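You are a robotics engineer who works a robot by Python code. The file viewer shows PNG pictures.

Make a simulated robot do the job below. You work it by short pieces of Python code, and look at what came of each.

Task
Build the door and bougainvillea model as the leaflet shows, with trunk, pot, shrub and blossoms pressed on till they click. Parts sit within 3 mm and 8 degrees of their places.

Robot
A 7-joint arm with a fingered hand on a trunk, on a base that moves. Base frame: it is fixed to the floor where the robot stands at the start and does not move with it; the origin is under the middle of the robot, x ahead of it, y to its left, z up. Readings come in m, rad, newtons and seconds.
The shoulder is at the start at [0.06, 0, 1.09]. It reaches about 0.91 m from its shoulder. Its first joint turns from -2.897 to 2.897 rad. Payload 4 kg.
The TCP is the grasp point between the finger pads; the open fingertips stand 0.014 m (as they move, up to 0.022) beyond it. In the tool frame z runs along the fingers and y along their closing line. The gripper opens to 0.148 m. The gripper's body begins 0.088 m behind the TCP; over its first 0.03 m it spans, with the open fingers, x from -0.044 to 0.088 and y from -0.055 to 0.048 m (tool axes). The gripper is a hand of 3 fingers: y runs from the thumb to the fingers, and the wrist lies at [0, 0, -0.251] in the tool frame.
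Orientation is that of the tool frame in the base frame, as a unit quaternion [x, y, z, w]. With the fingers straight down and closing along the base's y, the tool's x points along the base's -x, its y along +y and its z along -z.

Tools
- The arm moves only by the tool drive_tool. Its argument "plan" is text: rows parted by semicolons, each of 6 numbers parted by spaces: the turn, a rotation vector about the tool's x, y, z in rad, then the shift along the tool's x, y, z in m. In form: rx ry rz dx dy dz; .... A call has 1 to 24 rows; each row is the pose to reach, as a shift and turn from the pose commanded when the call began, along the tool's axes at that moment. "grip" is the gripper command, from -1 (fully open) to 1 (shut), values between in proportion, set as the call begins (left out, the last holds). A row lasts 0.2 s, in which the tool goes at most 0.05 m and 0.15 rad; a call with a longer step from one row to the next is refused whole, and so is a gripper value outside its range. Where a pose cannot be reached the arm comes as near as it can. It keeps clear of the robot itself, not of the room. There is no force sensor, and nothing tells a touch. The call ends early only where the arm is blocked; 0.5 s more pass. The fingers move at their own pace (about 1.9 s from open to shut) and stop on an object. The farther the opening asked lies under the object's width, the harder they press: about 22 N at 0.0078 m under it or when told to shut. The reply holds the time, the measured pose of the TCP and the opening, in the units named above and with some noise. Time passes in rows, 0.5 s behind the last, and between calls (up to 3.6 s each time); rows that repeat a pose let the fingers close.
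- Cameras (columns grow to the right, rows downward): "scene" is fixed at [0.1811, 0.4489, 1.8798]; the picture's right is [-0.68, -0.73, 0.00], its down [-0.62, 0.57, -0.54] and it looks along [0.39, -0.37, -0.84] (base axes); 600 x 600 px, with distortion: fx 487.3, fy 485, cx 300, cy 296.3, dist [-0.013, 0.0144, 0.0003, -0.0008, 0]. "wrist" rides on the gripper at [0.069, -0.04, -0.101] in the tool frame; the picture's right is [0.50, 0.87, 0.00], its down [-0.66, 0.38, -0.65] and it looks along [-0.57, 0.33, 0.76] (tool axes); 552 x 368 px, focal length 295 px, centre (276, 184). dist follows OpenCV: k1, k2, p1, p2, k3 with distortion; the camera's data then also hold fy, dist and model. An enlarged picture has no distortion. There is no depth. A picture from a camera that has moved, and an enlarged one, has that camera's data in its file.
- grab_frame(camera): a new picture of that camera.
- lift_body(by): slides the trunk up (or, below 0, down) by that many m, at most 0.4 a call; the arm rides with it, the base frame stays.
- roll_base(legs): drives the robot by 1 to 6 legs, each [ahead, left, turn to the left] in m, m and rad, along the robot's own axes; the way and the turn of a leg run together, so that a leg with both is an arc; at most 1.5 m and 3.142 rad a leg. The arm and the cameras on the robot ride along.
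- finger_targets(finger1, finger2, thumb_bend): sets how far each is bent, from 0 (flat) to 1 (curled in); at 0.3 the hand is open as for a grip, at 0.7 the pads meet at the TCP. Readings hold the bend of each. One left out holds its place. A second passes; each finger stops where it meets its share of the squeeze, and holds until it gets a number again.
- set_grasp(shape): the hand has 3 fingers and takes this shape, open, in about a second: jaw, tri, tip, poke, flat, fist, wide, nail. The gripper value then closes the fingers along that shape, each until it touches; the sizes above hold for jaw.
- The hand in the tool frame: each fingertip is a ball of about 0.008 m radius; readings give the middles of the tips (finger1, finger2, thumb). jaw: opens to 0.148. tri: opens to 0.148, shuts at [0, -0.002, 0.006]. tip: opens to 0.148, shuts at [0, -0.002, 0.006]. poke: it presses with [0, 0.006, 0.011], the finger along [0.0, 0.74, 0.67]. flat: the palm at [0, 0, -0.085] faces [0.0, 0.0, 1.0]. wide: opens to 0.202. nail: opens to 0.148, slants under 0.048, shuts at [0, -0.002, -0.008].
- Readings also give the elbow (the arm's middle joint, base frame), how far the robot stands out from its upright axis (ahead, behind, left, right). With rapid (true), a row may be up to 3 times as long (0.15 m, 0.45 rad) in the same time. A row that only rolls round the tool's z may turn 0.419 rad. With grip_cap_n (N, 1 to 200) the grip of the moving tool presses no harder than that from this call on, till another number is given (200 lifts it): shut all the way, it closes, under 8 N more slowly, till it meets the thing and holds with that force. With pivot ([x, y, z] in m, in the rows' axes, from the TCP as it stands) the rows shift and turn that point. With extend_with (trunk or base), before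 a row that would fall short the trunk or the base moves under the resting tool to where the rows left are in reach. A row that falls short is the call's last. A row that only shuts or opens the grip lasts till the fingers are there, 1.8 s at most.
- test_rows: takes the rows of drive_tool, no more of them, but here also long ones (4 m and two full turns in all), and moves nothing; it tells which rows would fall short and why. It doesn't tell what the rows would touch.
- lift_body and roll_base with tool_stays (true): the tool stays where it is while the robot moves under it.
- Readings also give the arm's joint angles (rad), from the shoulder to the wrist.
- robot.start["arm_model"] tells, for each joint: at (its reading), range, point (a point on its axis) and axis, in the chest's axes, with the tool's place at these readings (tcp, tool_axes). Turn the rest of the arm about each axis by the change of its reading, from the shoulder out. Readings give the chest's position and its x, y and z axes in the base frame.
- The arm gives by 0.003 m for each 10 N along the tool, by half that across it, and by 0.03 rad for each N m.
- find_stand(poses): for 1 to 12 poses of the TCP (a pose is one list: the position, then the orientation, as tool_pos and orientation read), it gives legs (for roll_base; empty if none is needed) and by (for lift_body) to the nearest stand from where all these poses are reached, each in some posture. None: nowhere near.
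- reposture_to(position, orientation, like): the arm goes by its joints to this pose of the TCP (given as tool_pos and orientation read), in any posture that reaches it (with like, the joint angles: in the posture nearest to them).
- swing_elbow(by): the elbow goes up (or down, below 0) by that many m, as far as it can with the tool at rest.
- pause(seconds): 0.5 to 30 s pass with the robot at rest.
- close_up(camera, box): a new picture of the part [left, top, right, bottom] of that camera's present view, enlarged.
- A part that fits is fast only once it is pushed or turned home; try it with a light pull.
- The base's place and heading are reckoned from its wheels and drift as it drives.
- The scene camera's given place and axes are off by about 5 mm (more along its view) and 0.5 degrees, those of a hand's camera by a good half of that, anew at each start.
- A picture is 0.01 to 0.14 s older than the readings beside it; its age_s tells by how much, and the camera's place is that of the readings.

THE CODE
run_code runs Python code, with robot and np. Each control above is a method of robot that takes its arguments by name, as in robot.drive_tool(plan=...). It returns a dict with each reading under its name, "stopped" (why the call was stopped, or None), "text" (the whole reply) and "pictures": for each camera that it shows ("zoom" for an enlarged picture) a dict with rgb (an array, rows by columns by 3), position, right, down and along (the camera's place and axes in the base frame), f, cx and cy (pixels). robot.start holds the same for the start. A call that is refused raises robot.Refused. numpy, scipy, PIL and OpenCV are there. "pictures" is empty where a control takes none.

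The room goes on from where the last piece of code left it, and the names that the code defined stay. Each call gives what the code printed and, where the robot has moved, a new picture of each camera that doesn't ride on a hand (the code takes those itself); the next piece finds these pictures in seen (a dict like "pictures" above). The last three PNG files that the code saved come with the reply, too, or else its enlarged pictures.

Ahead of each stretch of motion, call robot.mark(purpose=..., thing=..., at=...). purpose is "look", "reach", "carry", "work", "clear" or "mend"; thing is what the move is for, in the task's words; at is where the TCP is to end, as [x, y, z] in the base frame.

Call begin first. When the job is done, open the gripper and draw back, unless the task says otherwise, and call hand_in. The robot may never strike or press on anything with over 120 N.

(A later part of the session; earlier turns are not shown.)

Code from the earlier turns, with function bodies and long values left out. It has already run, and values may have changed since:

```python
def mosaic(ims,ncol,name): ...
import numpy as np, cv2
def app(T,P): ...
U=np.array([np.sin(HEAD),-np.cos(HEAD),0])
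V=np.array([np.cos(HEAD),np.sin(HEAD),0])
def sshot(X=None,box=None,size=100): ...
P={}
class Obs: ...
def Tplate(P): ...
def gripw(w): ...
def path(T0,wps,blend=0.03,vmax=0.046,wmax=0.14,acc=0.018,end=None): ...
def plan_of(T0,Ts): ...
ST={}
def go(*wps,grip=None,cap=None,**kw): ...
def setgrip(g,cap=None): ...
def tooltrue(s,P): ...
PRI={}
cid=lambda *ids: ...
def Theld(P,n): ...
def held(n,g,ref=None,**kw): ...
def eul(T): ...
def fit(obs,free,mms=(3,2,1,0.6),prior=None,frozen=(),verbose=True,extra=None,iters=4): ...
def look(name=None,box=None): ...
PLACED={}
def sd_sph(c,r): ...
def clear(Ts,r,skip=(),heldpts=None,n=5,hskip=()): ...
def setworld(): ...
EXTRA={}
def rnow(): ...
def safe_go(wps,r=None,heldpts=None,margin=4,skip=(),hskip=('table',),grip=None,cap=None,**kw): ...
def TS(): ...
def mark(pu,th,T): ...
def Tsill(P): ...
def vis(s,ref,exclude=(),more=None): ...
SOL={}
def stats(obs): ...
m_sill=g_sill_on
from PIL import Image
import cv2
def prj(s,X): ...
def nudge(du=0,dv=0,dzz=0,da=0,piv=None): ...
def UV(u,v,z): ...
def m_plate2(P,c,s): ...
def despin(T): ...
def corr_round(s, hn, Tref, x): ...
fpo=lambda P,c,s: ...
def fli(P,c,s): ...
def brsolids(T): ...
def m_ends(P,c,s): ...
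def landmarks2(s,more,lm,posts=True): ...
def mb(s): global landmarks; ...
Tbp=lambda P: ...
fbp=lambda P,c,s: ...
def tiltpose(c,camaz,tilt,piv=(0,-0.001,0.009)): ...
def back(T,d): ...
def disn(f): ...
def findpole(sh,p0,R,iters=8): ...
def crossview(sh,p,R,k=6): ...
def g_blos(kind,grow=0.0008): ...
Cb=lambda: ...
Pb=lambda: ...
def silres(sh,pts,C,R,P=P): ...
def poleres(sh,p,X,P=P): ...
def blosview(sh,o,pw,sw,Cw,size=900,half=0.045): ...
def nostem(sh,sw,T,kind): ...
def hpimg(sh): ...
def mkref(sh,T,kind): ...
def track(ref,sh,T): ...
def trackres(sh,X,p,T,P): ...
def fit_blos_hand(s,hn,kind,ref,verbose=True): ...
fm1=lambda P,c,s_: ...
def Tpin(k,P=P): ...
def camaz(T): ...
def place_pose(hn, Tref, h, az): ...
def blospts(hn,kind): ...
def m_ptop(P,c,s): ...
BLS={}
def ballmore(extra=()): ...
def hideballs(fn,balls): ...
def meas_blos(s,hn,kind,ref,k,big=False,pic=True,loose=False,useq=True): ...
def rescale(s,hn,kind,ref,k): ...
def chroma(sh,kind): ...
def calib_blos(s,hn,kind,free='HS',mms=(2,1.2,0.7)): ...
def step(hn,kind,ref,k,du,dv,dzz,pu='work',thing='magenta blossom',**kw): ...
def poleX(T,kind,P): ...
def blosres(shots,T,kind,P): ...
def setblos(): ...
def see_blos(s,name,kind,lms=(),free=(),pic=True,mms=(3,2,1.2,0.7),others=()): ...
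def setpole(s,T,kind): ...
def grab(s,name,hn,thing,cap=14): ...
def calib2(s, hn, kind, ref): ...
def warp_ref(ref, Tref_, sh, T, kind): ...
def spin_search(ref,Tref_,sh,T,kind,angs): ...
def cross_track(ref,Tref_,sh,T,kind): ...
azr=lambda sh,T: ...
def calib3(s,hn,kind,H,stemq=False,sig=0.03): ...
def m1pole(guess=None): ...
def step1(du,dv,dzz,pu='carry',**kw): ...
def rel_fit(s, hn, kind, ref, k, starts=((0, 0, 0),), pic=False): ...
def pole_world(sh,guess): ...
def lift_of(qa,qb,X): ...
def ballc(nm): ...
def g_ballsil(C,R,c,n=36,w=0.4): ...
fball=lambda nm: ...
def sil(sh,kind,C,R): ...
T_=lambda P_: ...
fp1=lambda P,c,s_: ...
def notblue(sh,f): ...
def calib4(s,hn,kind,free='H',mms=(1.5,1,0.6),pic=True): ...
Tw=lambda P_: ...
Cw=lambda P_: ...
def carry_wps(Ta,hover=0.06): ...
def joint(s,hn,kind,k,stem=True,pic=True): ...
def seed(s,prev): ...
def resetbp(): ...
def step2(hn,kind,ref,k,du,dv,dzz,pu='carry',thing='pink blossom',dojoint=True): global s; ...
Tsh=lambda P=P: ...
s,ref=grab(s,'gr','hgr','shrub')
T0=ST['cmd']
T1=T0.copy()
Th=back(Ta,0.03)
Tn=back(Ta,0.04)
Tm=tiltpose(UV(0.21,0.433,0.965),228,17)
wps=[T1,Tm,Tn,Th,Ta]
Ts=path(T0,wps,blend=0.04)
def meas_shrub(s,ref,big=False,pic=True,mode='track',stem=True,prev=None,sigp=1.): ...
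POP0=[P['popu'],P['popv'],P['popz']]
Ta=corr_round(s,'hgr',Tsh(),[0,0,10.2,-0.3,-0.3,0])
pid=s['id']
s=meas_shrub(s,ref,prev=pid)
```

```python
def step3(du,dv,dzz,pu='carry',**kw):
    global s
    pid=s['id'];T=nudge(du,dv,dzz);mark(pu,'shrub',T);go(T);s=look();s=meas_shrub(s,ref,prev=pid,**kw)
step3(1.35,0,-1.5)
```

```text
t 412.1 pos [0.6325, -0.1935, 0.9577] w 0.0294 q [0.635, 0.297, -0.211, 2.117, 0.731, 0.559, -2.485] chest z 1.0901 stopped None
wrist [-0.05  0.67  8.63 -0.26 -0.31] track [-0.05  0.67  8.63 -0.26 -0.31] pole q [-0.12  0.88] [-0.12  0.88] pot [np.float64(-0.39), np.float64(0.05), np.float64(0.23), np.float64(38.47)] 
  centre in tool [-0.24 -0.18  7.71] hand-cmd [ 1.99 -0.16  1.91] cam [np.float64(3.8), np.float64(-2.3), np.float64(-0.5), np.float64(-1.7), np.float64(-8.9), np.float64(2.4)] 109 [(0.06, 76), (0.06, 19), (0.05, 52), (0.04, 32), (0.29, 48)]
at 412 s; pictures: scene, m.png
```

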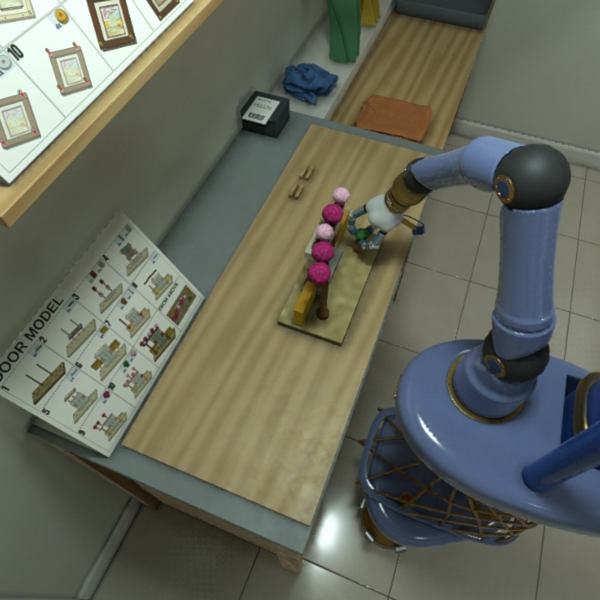

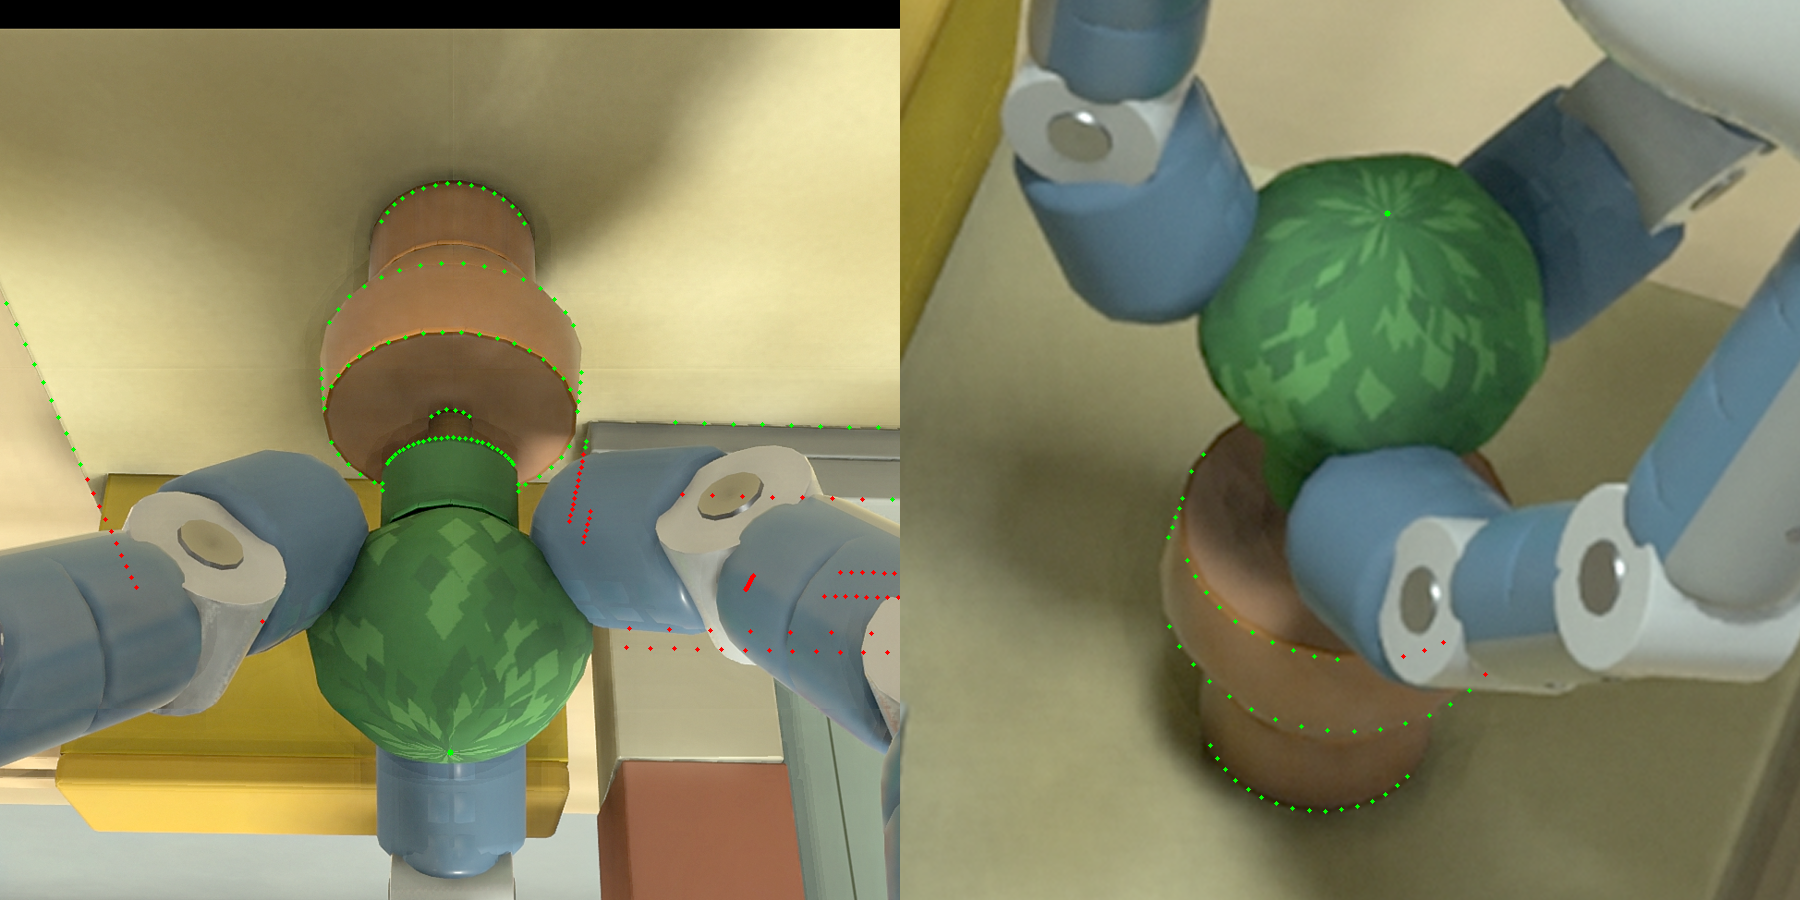

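```python
step3(0.15,-0.45,-4.0)
```

```text
t 412.8 pos [0.6327, -0.1931, 0.9526] w 0.0294 q [0.641, 0.305, -0.206, 2.121, 0.744, 0.55, -2.498] chest z 1.0901 stopped None
wrist [-0.11  0.45  4.73 -0.68 -0.01] track [-0.11  0.45  4.73 -0.68 -0.01] pole q [-0.25  0.84] [-0.25  0.84] pot [np.float64(-0.27), np.float64(0.03), np.float64(0.28), np.float64(38.47)] 
  centre in tool [-0.39 -0.3   7.66] hand-cmd [1.85 0.16 1.99] cam [np.float64(3.5), np.float64(-2.8), np.float64(-1.6), np.float64(-2.0), np.float64(-9.3), np.float64(4.5)] 106 [(0.07, 59), (0.04, 19), (0.06, 48), (0.05, 31), (0.26, 45)]
at 413 s; pictures: scene, m.png
```

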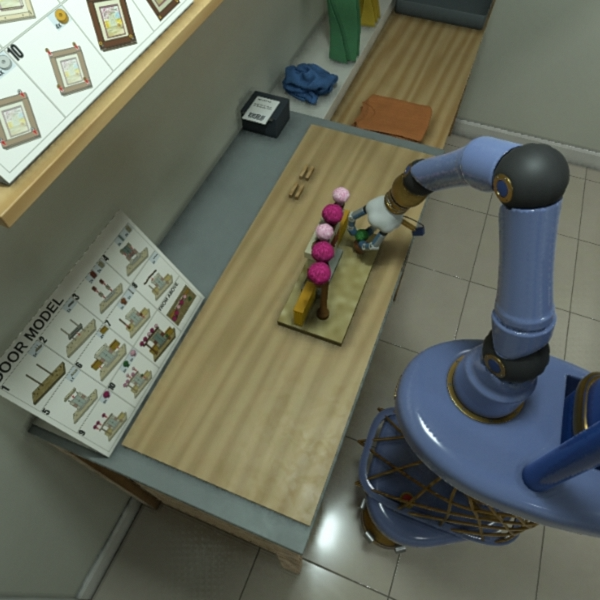

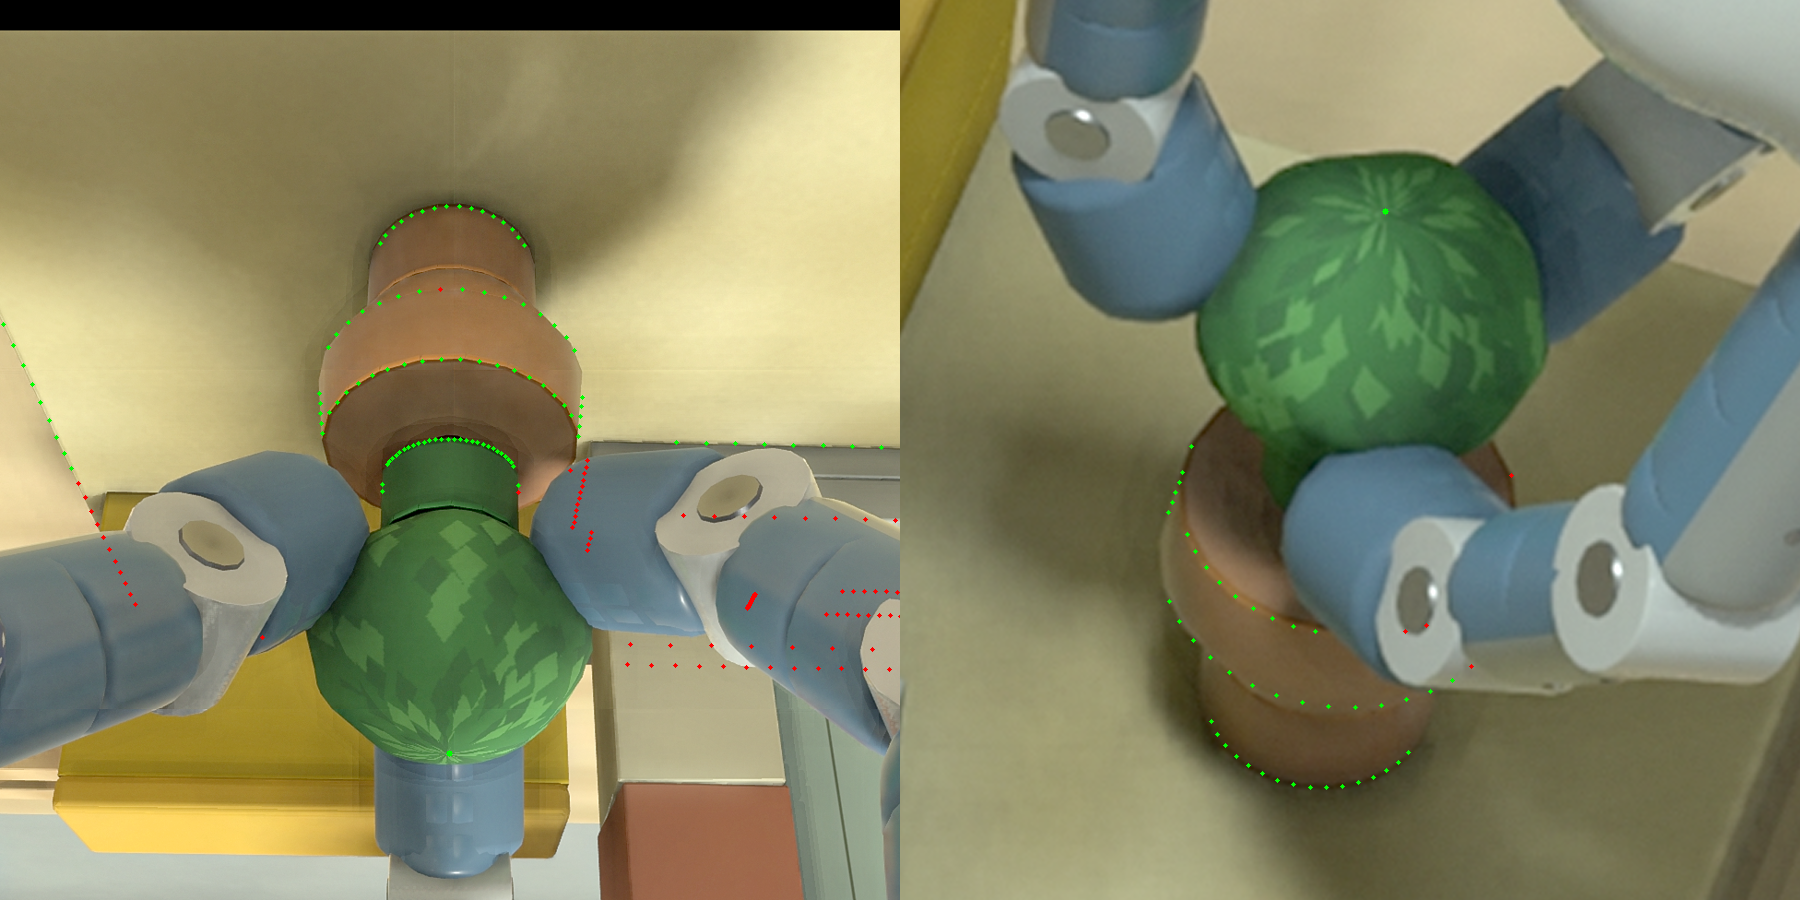

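```python
step3(0.0,-0.25,-8.9,pu='work');qa=s['q'];sprev=s
```

```text
t 413.3 pos [0.6331, -0.1939, 0.9475] w 0.0296 q [0.654, 0.318, -0.192, 2.126, 0.77, 0.534, -2.531] chest z 1.0906 stopped None
wrist [-0.04  0.12 -0.13 -0.03  0.03] track [-0.04  0.12 -0.13 -0.03  0.03] pole q [-0.21  0.89] [-0.21  0.89] pot [np.float64(-0.28), np.float64(0.01), np.float64(0.29), np.float64(38.47)] 
  centre in tool [-0.55  0.02  6.84] hand-cmd [ 2.11 -0.15  5.15] cam [np.float64(4.4), np.float64(-2.7), np.float64(-1.3), np.float64(-2.1), np.float64(-7.0), np.float64(3.6)] 111 [(0.07, 55), (0.04, 18), (0.04, 38), (0.04, 30), (0.25, 38)]
at 413 s; pictures: scene, m.png
```

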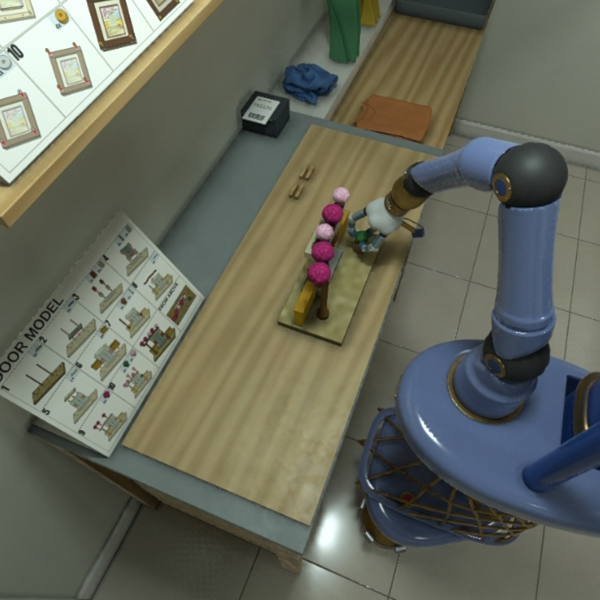

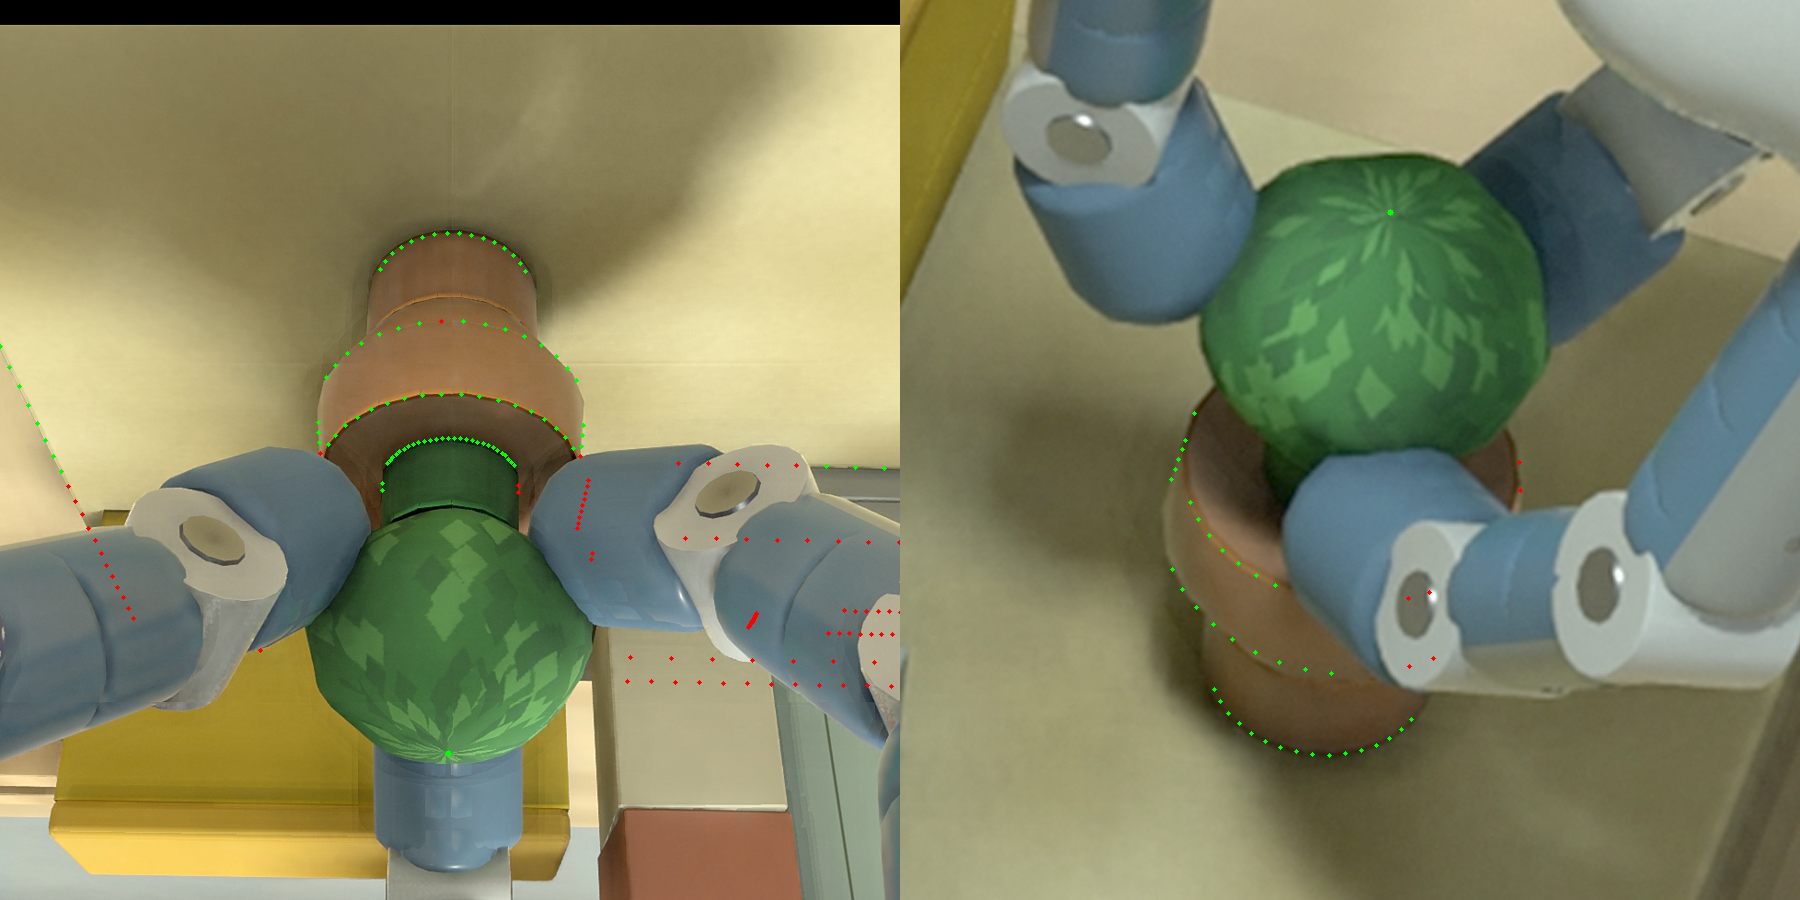

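```python
step3(0,0,5.2,pu='work')
Xg=app(Tsh(),np.array([0,0,P['gH']]));lift_of(qa,s['q'],Xg)
```

```text
t 413.8 pos [0.6327, -0.1925, 0.9484] w 0.0297 q [0.649, 0.312, -0.195, 2.128, 0.759, 0.539, -2.517] chest z 1.09 stopped None
wrist [-0.06  0.07 -0.07  0.28  0.05] track [-0.06  0.07 -0.07  0.28  0.05] pole q [-0.11  0.86] [-0.11  0.86] pot [np.float64(-0.27), np.float64(-0.01), np.float64(0.29), np.float64(38.47)] 
  centre in tool [-0.27 -0.62  7.61] hand-cmd [ 1.69 -0.13  0.95] cam [np.float64(4.0), np.float64(-3.3), np.float64(-1.7), np.float64(-1.4), np.float64(-6.9), np.float64(2.9)] 109 [(0.06, 57), (0.04, 18), (0.06, 39), (0.04, 31), (0.23, 38)]
image up -0.06 right 0.17 (1 mm lift gives 0.54 )
at 414 s; pictures: scene, m.png
```

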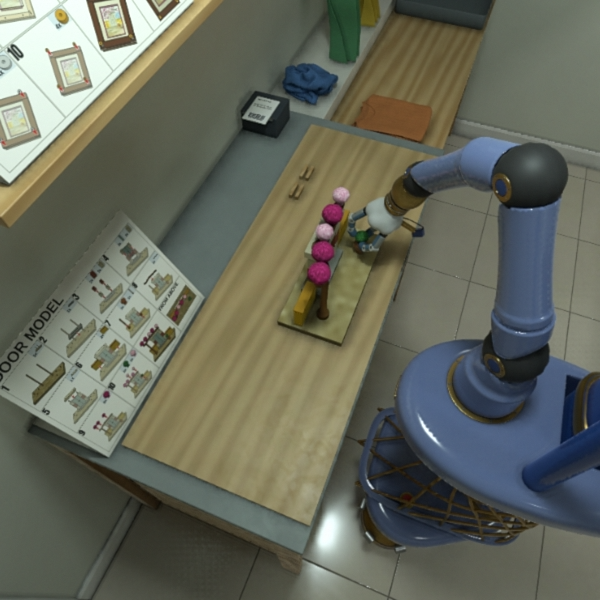

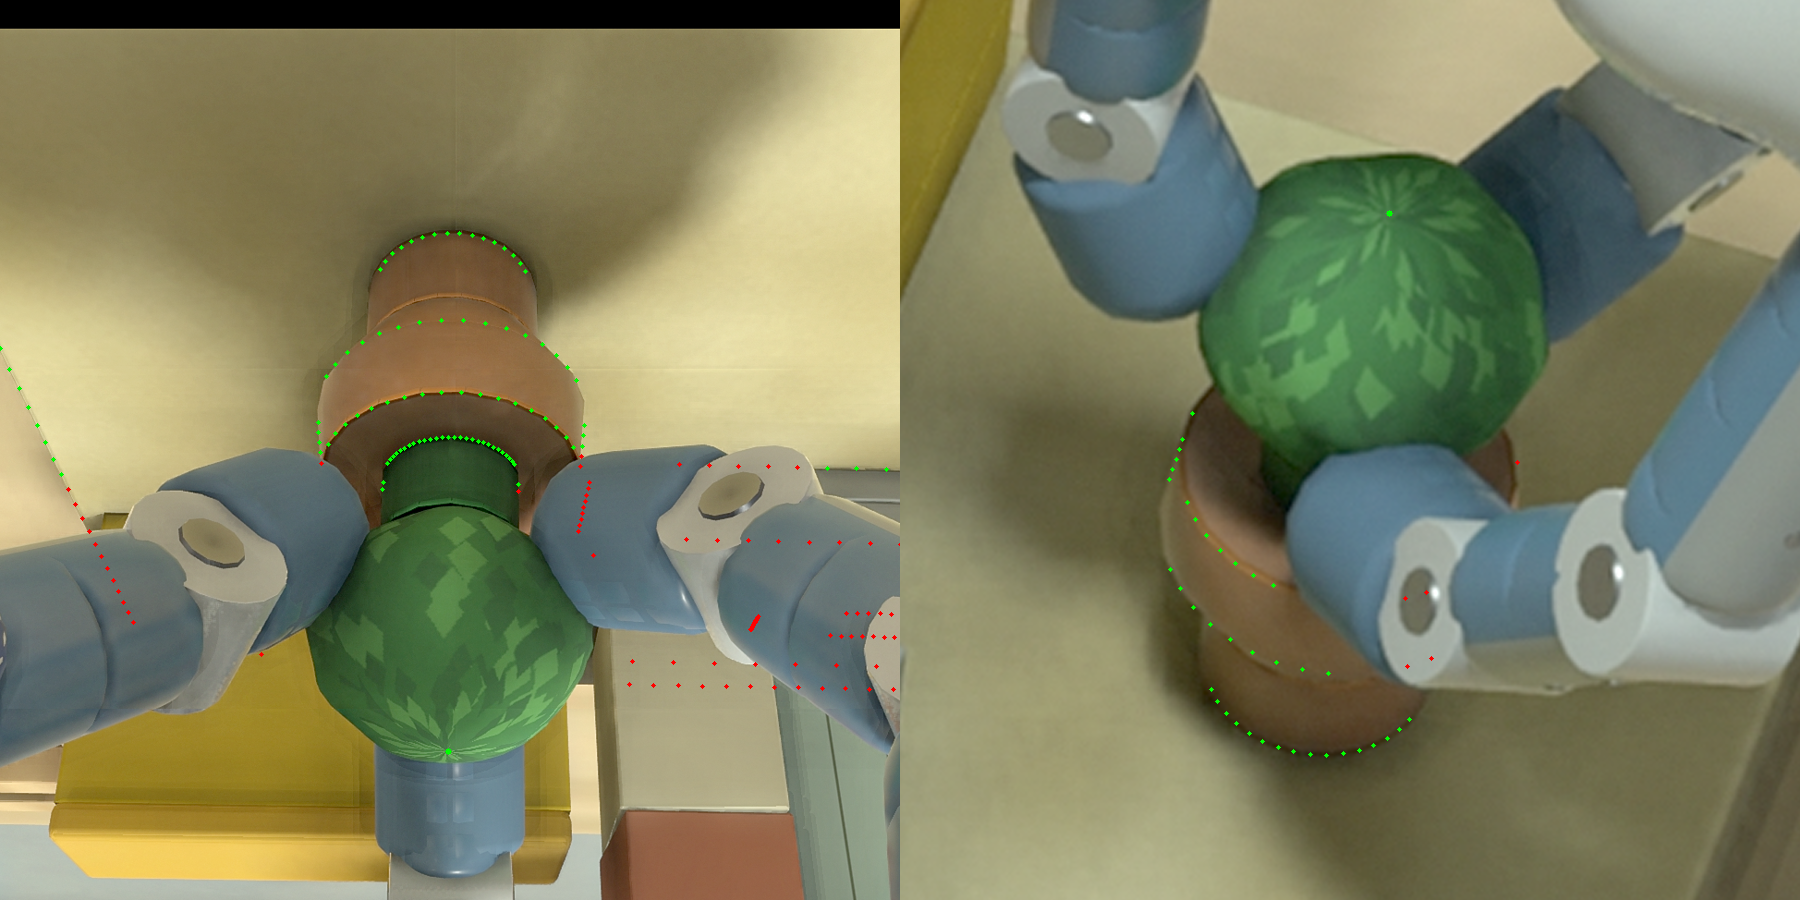

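```python
EXTRA['on_gr']=sd_sph(list(app(Tsh(),np.array([0,0,P['gC']]))),P['gR']+0.0005);setworld()
Tt=tooltrue(s,P);print([clear([back(Tt,d)]*2,0.031,skip=('on_gr','potpin'),n=1)[0][:3] for d in (0,0.01,0.02,0.04,0.06)])
T1=back(ST['cmd'],0.05)
for dv,du,dzz,az,tl in ((0.37,0.44,1.04,265,20),(0.36,0.45,1.06,260,20),(0.36,0.46,1.08,255,20),(0.38,0.46,1.06,255,22)):
    Tf=tiltpose(UV(du,dv,dzz),az,tl);T2=T1.copy();T2[:3,3]+=-0.05*V;T2[2,3]+=0.015
    Ts=path(T1,[T2,Tf],blend=0.04)
    cl=[min(clear([a,a],min(0.082,0.031+0.012*(i+1)),n=1) or [(999,)])[:3] for i,a in enumerate(Ts)]
    print(dv,du,dzz,len(Ts),cl,robot.test_rows(plan=plan_of(ST['cmd'],[T1]+Ts))['text'][:80].replace('\n',' '))
```

```text
[(9.4, 'potp', 'thd'), (17.9, 'potp', 'thd'), (19.4, 'lintel', 'f2p'), (25.2, 'lintel', 'f2m'), (27.8, 'on_p2', 'f2p')]
0.37 0.44 1.04 5 [(31.2, 'on_p2', 'f2p'), (47.9, 'lintel', 'f2d'), (65.7, 'lintel', 'f2d'), (68.1, 'on_p2', 'f2d'), (71.5, 'on_p2', 'f2d')] every row is in reach fingertips at the last pose, as now bent (base frame): [[0
0.36 0.45 1.06 5 [(33.0, 'on_p2', 'f2p'), (53.3, 'lintel', 'f2d'), (71.9, 'on_p2', 'f2d'), (78.7, 'on_p2', 'f2d'), (85.0, 'on_p2', 'f2d')] every row is in reach fingertips at the last pose, as now bent (base frame): [[0
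0.36 0.46 1.08 6 [(31.3, 'on_p2', 'f2p'), (48.1, 'lintel', 'f2d'), (61.3, 'on_p2', 'f2d'), (69.8, 'on_p2', 'f2d'), (86.2, 'on_p2', 'f2d'), (94.7, 'on_p2', 'f2d')] every row is in reach fingertips at the last pose, as now bent (base frame): [[0
0.38 0.46 1.06 6 [(30.8, 'on_p2', 'f2p'), (46.5, 'lintel', 'f2d'), (57.2, 'lintel', 'f2d'), (59.5, 'on_p2', 'f2d'), (69.5, 'on_p2', 'f2d'), (75.5, 'on_p2', 'f2d')] every row is in reach fingertips at the last pose, as now bent (base frame): [[0
at 414 s; pictures: scene
```

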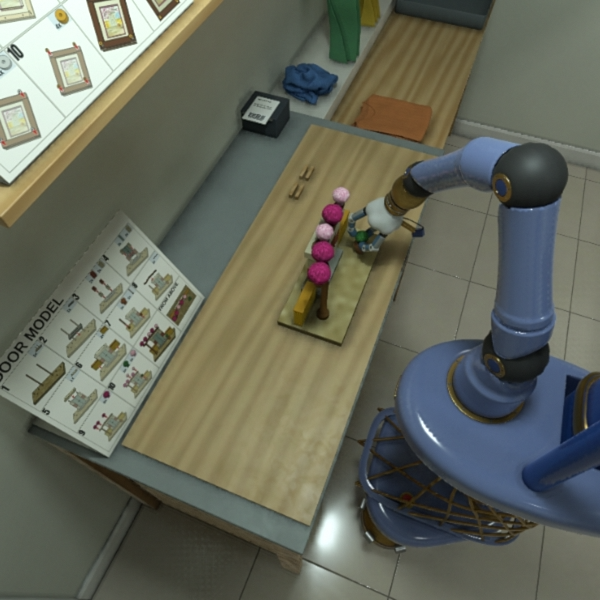

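```python
choice=None
for dv,du,dzz,az,tl in ((0.37,0.44,1.05,280,18),(0.38,0.45,1.05,276,18),(0.37,0.44,1.04,270,18),(0.37,0.44,1.04,265,20)):
    Tf=tiltpose(UV(du,dv,dzz),az,tl);T2=T1.copy();T2[:3,3]+=-0.05*V;T2[2,3]+=0.015
    Ts=path(T1,[T2,Tf],blend=0.04)
    cl=[min(clear([a,a],min(0.082,0.031+0.012*(i+1)),n=1) or [(999,)])[0] for i,a in enumerate(Ts)]
    tx=robot.test_rows(plan=plan_of(ST['cmd'],[T1]+Ts))['text'];print(az,cl,tx[:70].replace('\n',' '))
    if 'every row is in reach' in tx and min(cl)>20: choice=(T2,Tf);break
if choice:
    mark('clear','shrub',T1)
    setgrip(gripw(0.046));print(ST['r']['width'],rnow())
    if ST['r']['width']>0.043:
        go(T1)
        mark('clear','shrub',Tf);pid=s['id']
        go(T2,Tf,grip=-1,blend=0.04)
        s=look();Image.fromarray(cv2.resize(s['rgb'],(1656,1104),interpolation=cv2.INTER_AREA)).save('a.png')
```

```text
280 [31.8, 49.4, 64.7, 65.5, 69.2] every row is in reach fingertips at the last pose, as now bent (base f
t 415.0 pos [0.6316, -0.1939, 0.9486] w 0.0469 q [0.649, 0.312, -0.197, 2.124, 0.756, 0.541, -2.513] chest z 1.0902 stopped None
[[0.0274, 0.016, 0.0055], [-0.0264, 0.0146, 0.0064], [0.0001, -0.031, 0.005]] [0.58, 0.58, 0.57]
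0.0469 [0.0317 0.0302 0.031 ]
t 416.0 pos [0.615, -0.2014, 0.9943] w 0.0455 q [0.63, 0.187, -0.253, 2.124, 0.621, 0.648, -2.402] chest z 1.0902 stopped None
t 417.4 pos [0.521, -0.2379, 1.0604] w 0.1455 q [0.705, -0.051, -0.335, 2.14, 0.344, 0.953, -2.435] chest z 1.0902 stopped None
at 417 s; pictures: scene, a.png
```

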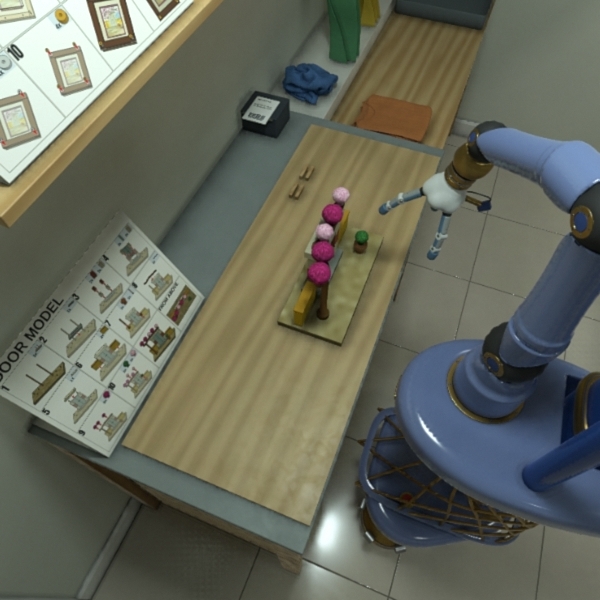

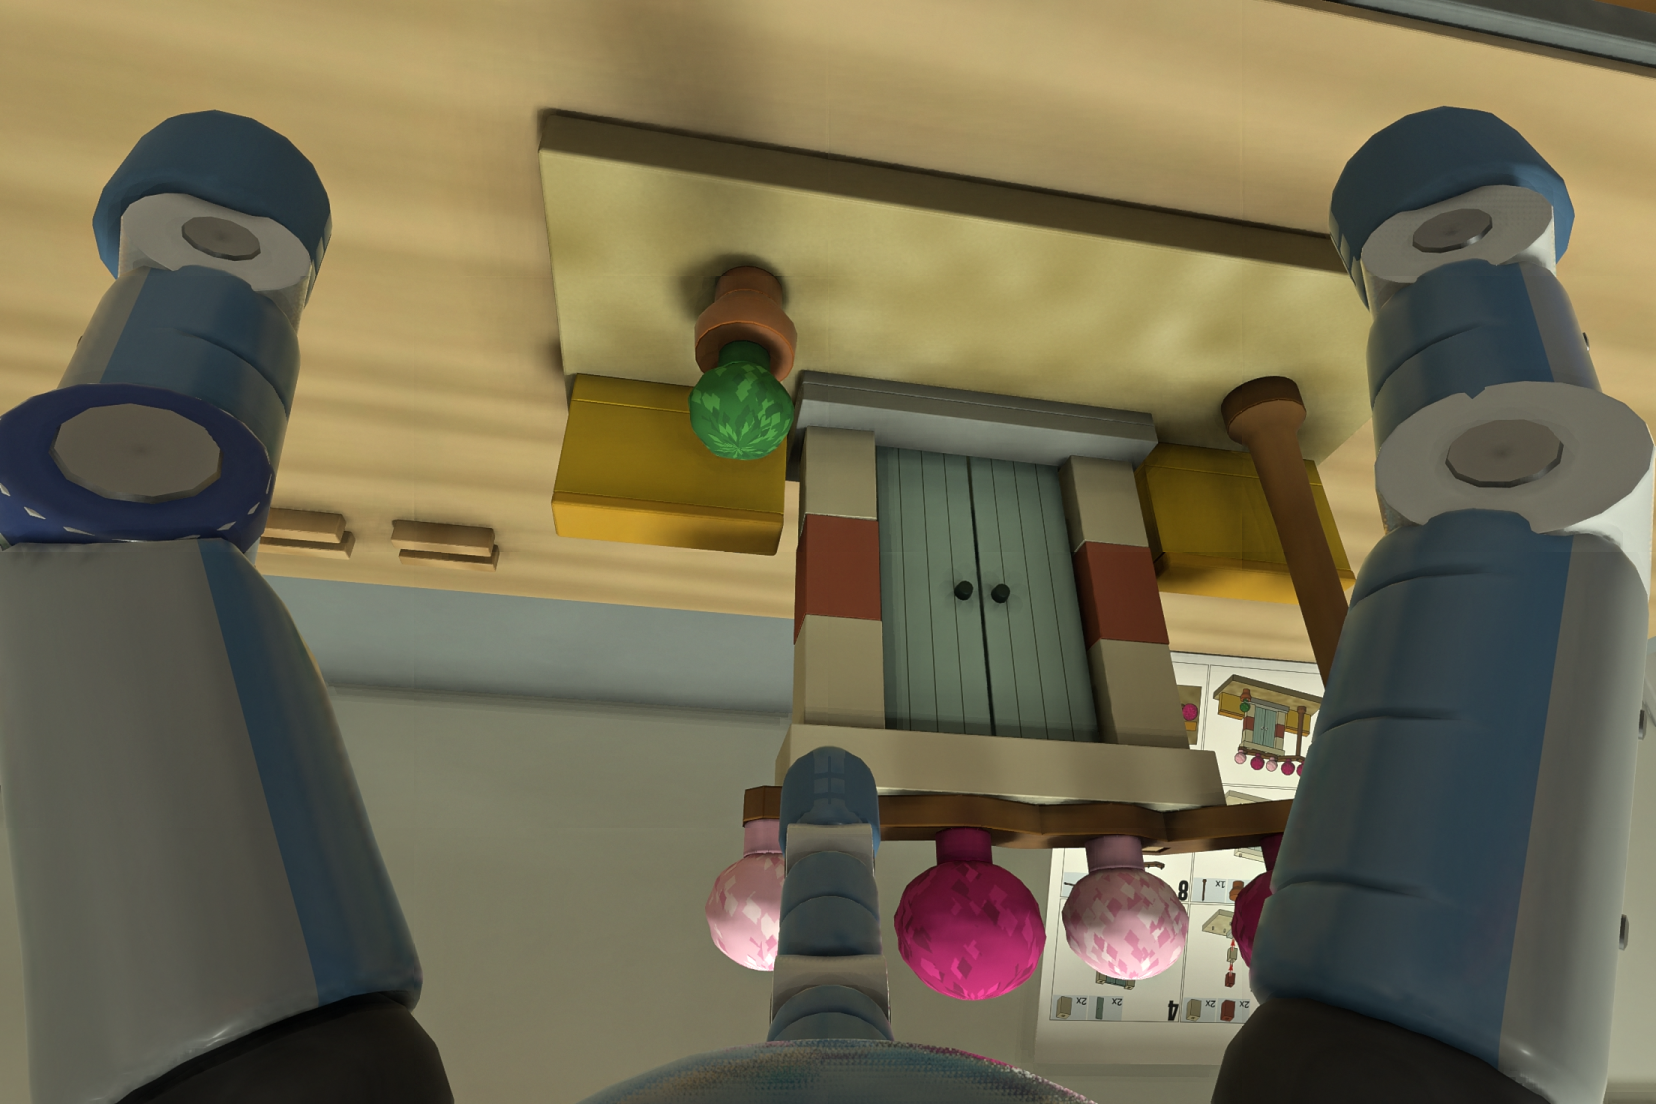

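```python
qf=sshot(app(Tplate(P),np.array([-0.01,-0.02,0.11])),size=170)
L_=np.array(Image.open('/workdir/runs/start0/L.png').convert('RGB'));print(L_.shape)
for nm,(k,kd) in list(BLS.items())+[('gr',(0,'g'))]:
    T_=Tpin(k) if k else Tsh();X_=app(T_,np.array([0,0,P[kd+'H']]));q_=sshot(X_,size=50)
    pq=findpole(q_,findpole(q_,prj(q_,X_)[0],24),18);print(nm,k,'top point off (mm, scene picture)',(poleres(q_,pq,X_)*1000).round(2))
seed(s,pid)
ol=[Obs(vis(s,s,('plate',)),m_plate2),Obs(vis(s,s,('sill',)),m_sill),Obs(vis(s,s,('pot',)),fpo),Obs(vis(s,s,('lintel',)),fli)]
fit(ol,cid(s['id']),mms=(6,4,2.5,1.5,0.8),prior=PRI,verbose=False)
rest=[]
for n,v in PLACED.items():
    try:
        o=Obs(vis(s,s,(n,)),v[1]);fit([o]+ol,cid(s['id']),mms=(1.5,),prior=PRI,verbose=False);rest.append(o);print(n,stats([o]))
    except Exception as e: print(n,'n/a',type(e).__name__)
h=900;Lr=cv2.resize(L_,(int(L_.shape[1]*h/L_.shape[0]),h),interpolation=cv2.INTER_AREA)
im=np.hstack([Lr,cv2.resize(qf['rgb'],(h,h))]);im=cv2.resize(im,(1800,int(im.shape[0]*1800/im.shape[1])),interpolation=cv2.INTER_AREA)
Image.fromarray(im).save('m.png')
```

```text
(990, 1400, 3)
m1 4 top point off (mm, scene picture) [ 0.48 -0.21]
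m2 1 top point off (mm, scene picture) [ 0.16 -0.02]
m3 2 top point off (mm, scene picture) [ 0.16 -0.19]
p1 3 top point off (mm, scene picture) [ 0.1  -0.24]
p2 5 top point off (mm, scene picture) [ 0.36 -0.16]
gr 0 top point off (mm, scene picture) [0.15 0.44]
cA [(0.1, 49)]
cB [(0.08, 38)]
rA [(0.24, 48)]
rB [(0.22, 38)]
cC [(0.09, 38)]
cD [(0.39, 27)]
lintel [(0.11, 41)]
wB [(0.31, 33)]
wA [(0.5, 78)]
trunk [(0.27, 40)]
pot [(0.24, 81)]
branch [(0.28, 40)]
at 417 s; pictures: m.png
```

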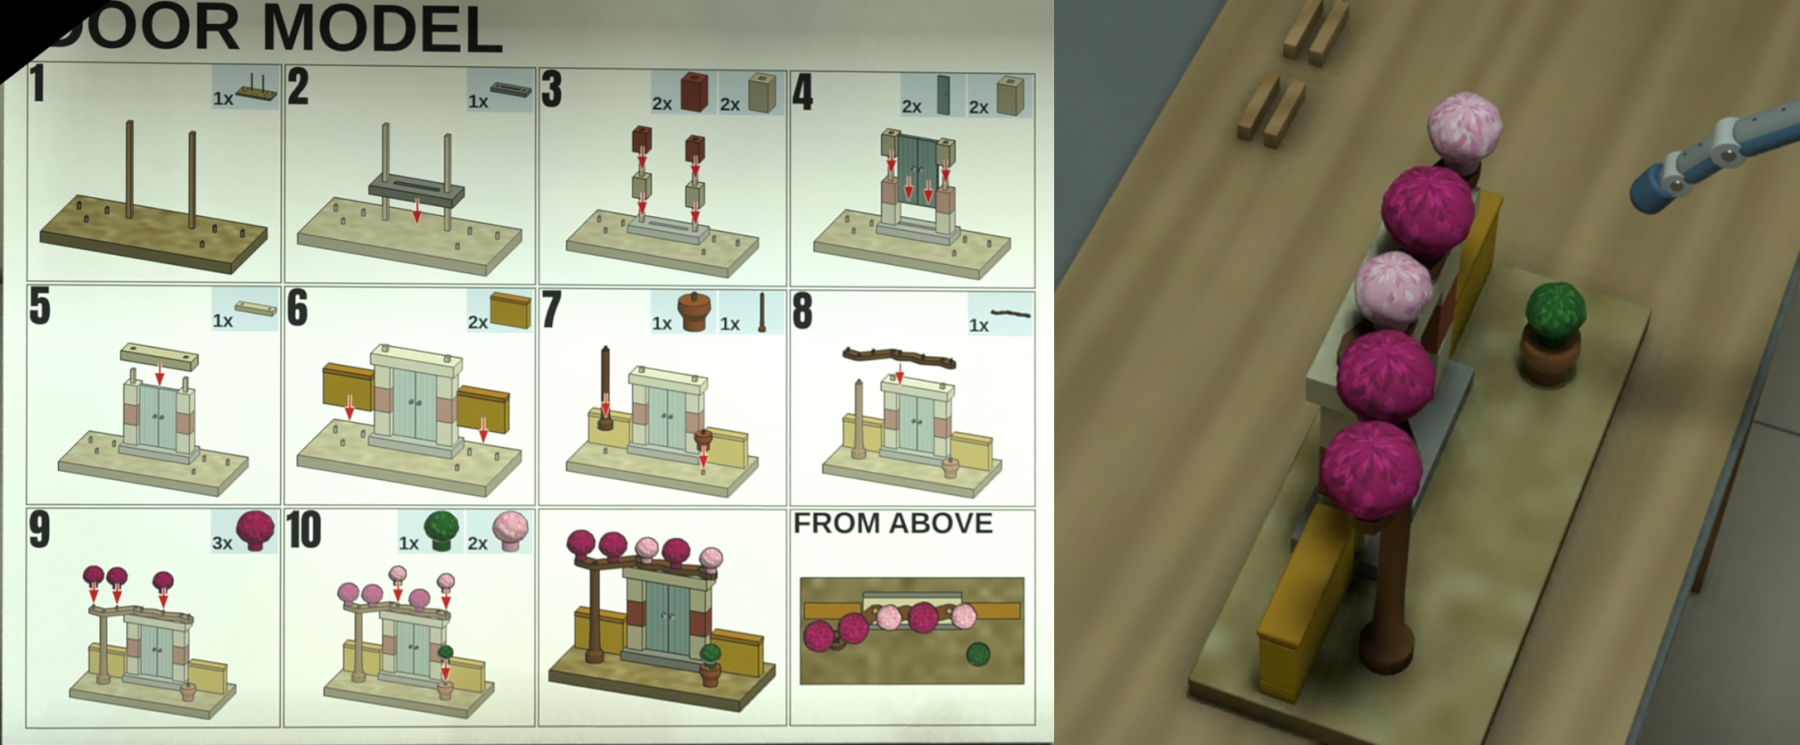

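```python
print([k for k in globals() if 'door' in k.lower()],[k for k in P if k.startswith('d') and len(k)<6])
print({k:(v[1:] if isinstance(v,tuple) else v) for k,v in SOL.items() if 'door' in k})
Tl=Tplate(P)
def crop(X,half,size=600):
    return np.ascontiguousarray(blosview(s,[],None,None,app(Tl,np.array(X)),size=size,half=half)[::-1,::-1])
mosaic([crop([0,0,0.085],0.085),crop([-0.118,-0.033,0.012],0.04),crop([0.1,-0.065,0.03],0.05)],3,'m.png')
```

```text
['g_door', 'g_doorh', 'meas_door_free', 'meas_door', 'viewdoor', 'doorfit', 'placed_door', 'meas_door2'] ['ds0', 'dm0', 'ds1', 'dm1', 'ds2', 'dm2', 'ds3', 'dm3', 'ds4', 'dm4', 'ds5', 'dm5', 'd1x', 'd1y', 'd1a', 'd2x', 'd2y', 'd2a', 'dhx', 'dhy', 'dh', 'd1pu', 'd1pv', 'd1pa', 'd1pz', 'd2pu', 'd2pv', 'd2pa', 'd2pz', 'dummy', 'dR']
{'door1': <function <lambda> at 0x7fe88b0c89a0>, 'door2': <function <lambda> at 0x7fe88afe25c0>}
at 417 s; pictures: m.png
```

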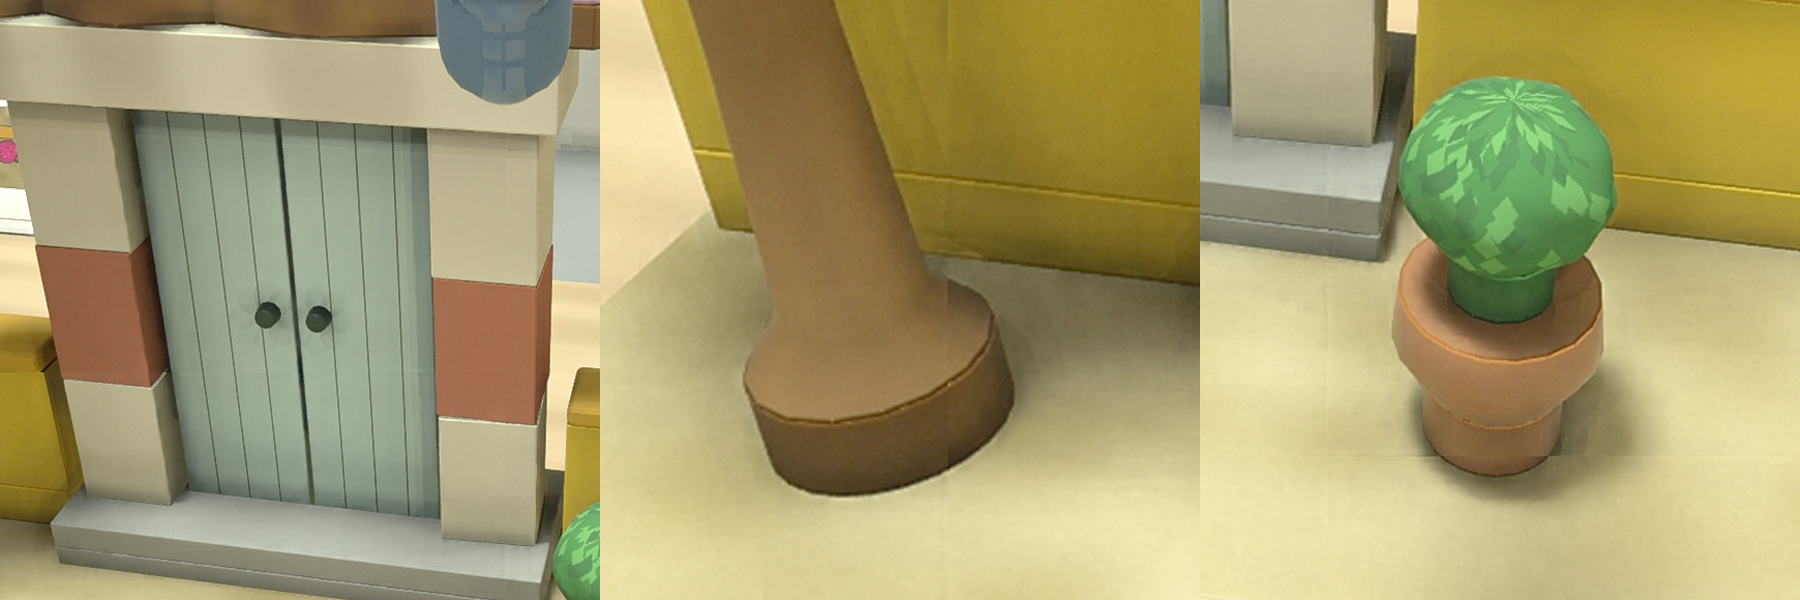

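```python
Ts_=Tsill(P);sc=8.
us=np.arange(-48,48,1/sc);zs=np.arange(125,-4,-1/sc)
UU,ZZ=np.meshgrid(us,zs);X=np.c_[UU.ravel(),np.full(UU.size,-P['dhy']*1000),ZZ.ravel()]/1000
p=prj(s,app(Ts_,X))[0].astype(np.float32).reshape(UU.shape+(2,))
R_=cv2.remap(s['rgb'],p[...,0],p[...,1],cv2.INTER_LINEAR);Image.fromarray(R_).save('a.png')
g=R_.astype(np.float32).mean(2)
for z0 in (10,35,85,105):
    r0=int((125-z0)*sc);row=g[r0-24:r0+24].mean(0);d=row-cv2.GaussianBlur(row[None],(0,0),6)[0];out=[]
    for u0 in (-30.3,-20.3,-10.3,0,10.3,20.3,30.3):
        i=int((u0+48)*sc);j=i-20+np.argmin(d[i-20:i+20]);w=np.clip(-d[j-4:j+5],0,None);out.append(round(float((w*us[j-4:j+5]).sum()/w.sum()),2))
    print(z0,out)
```

```text
10 [-29.73, -19.76, -9.79, 0.86, 11.17, 21.09, 30.99]
35 [-29.69, -19.72, -9.75, 0.78, 11.22, 21.13, 31.04]
85 [-29.61, -19.63, -9.66, 0.91, 11.31, 21.22, 31.13]
105 [-29.57, -19.6, -9.63, 0.98, 11.35, 21.25, 31.16]
at 417 s; pictures: a.png
```

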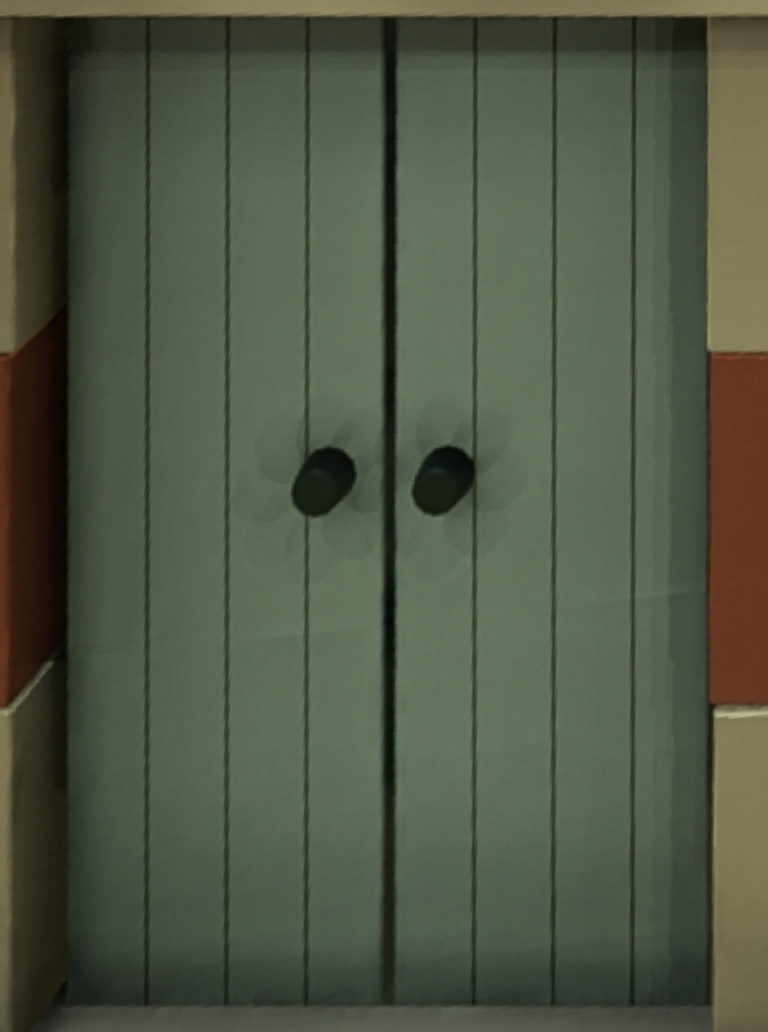

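Request:
hand_in()

```text
Handed in.
```

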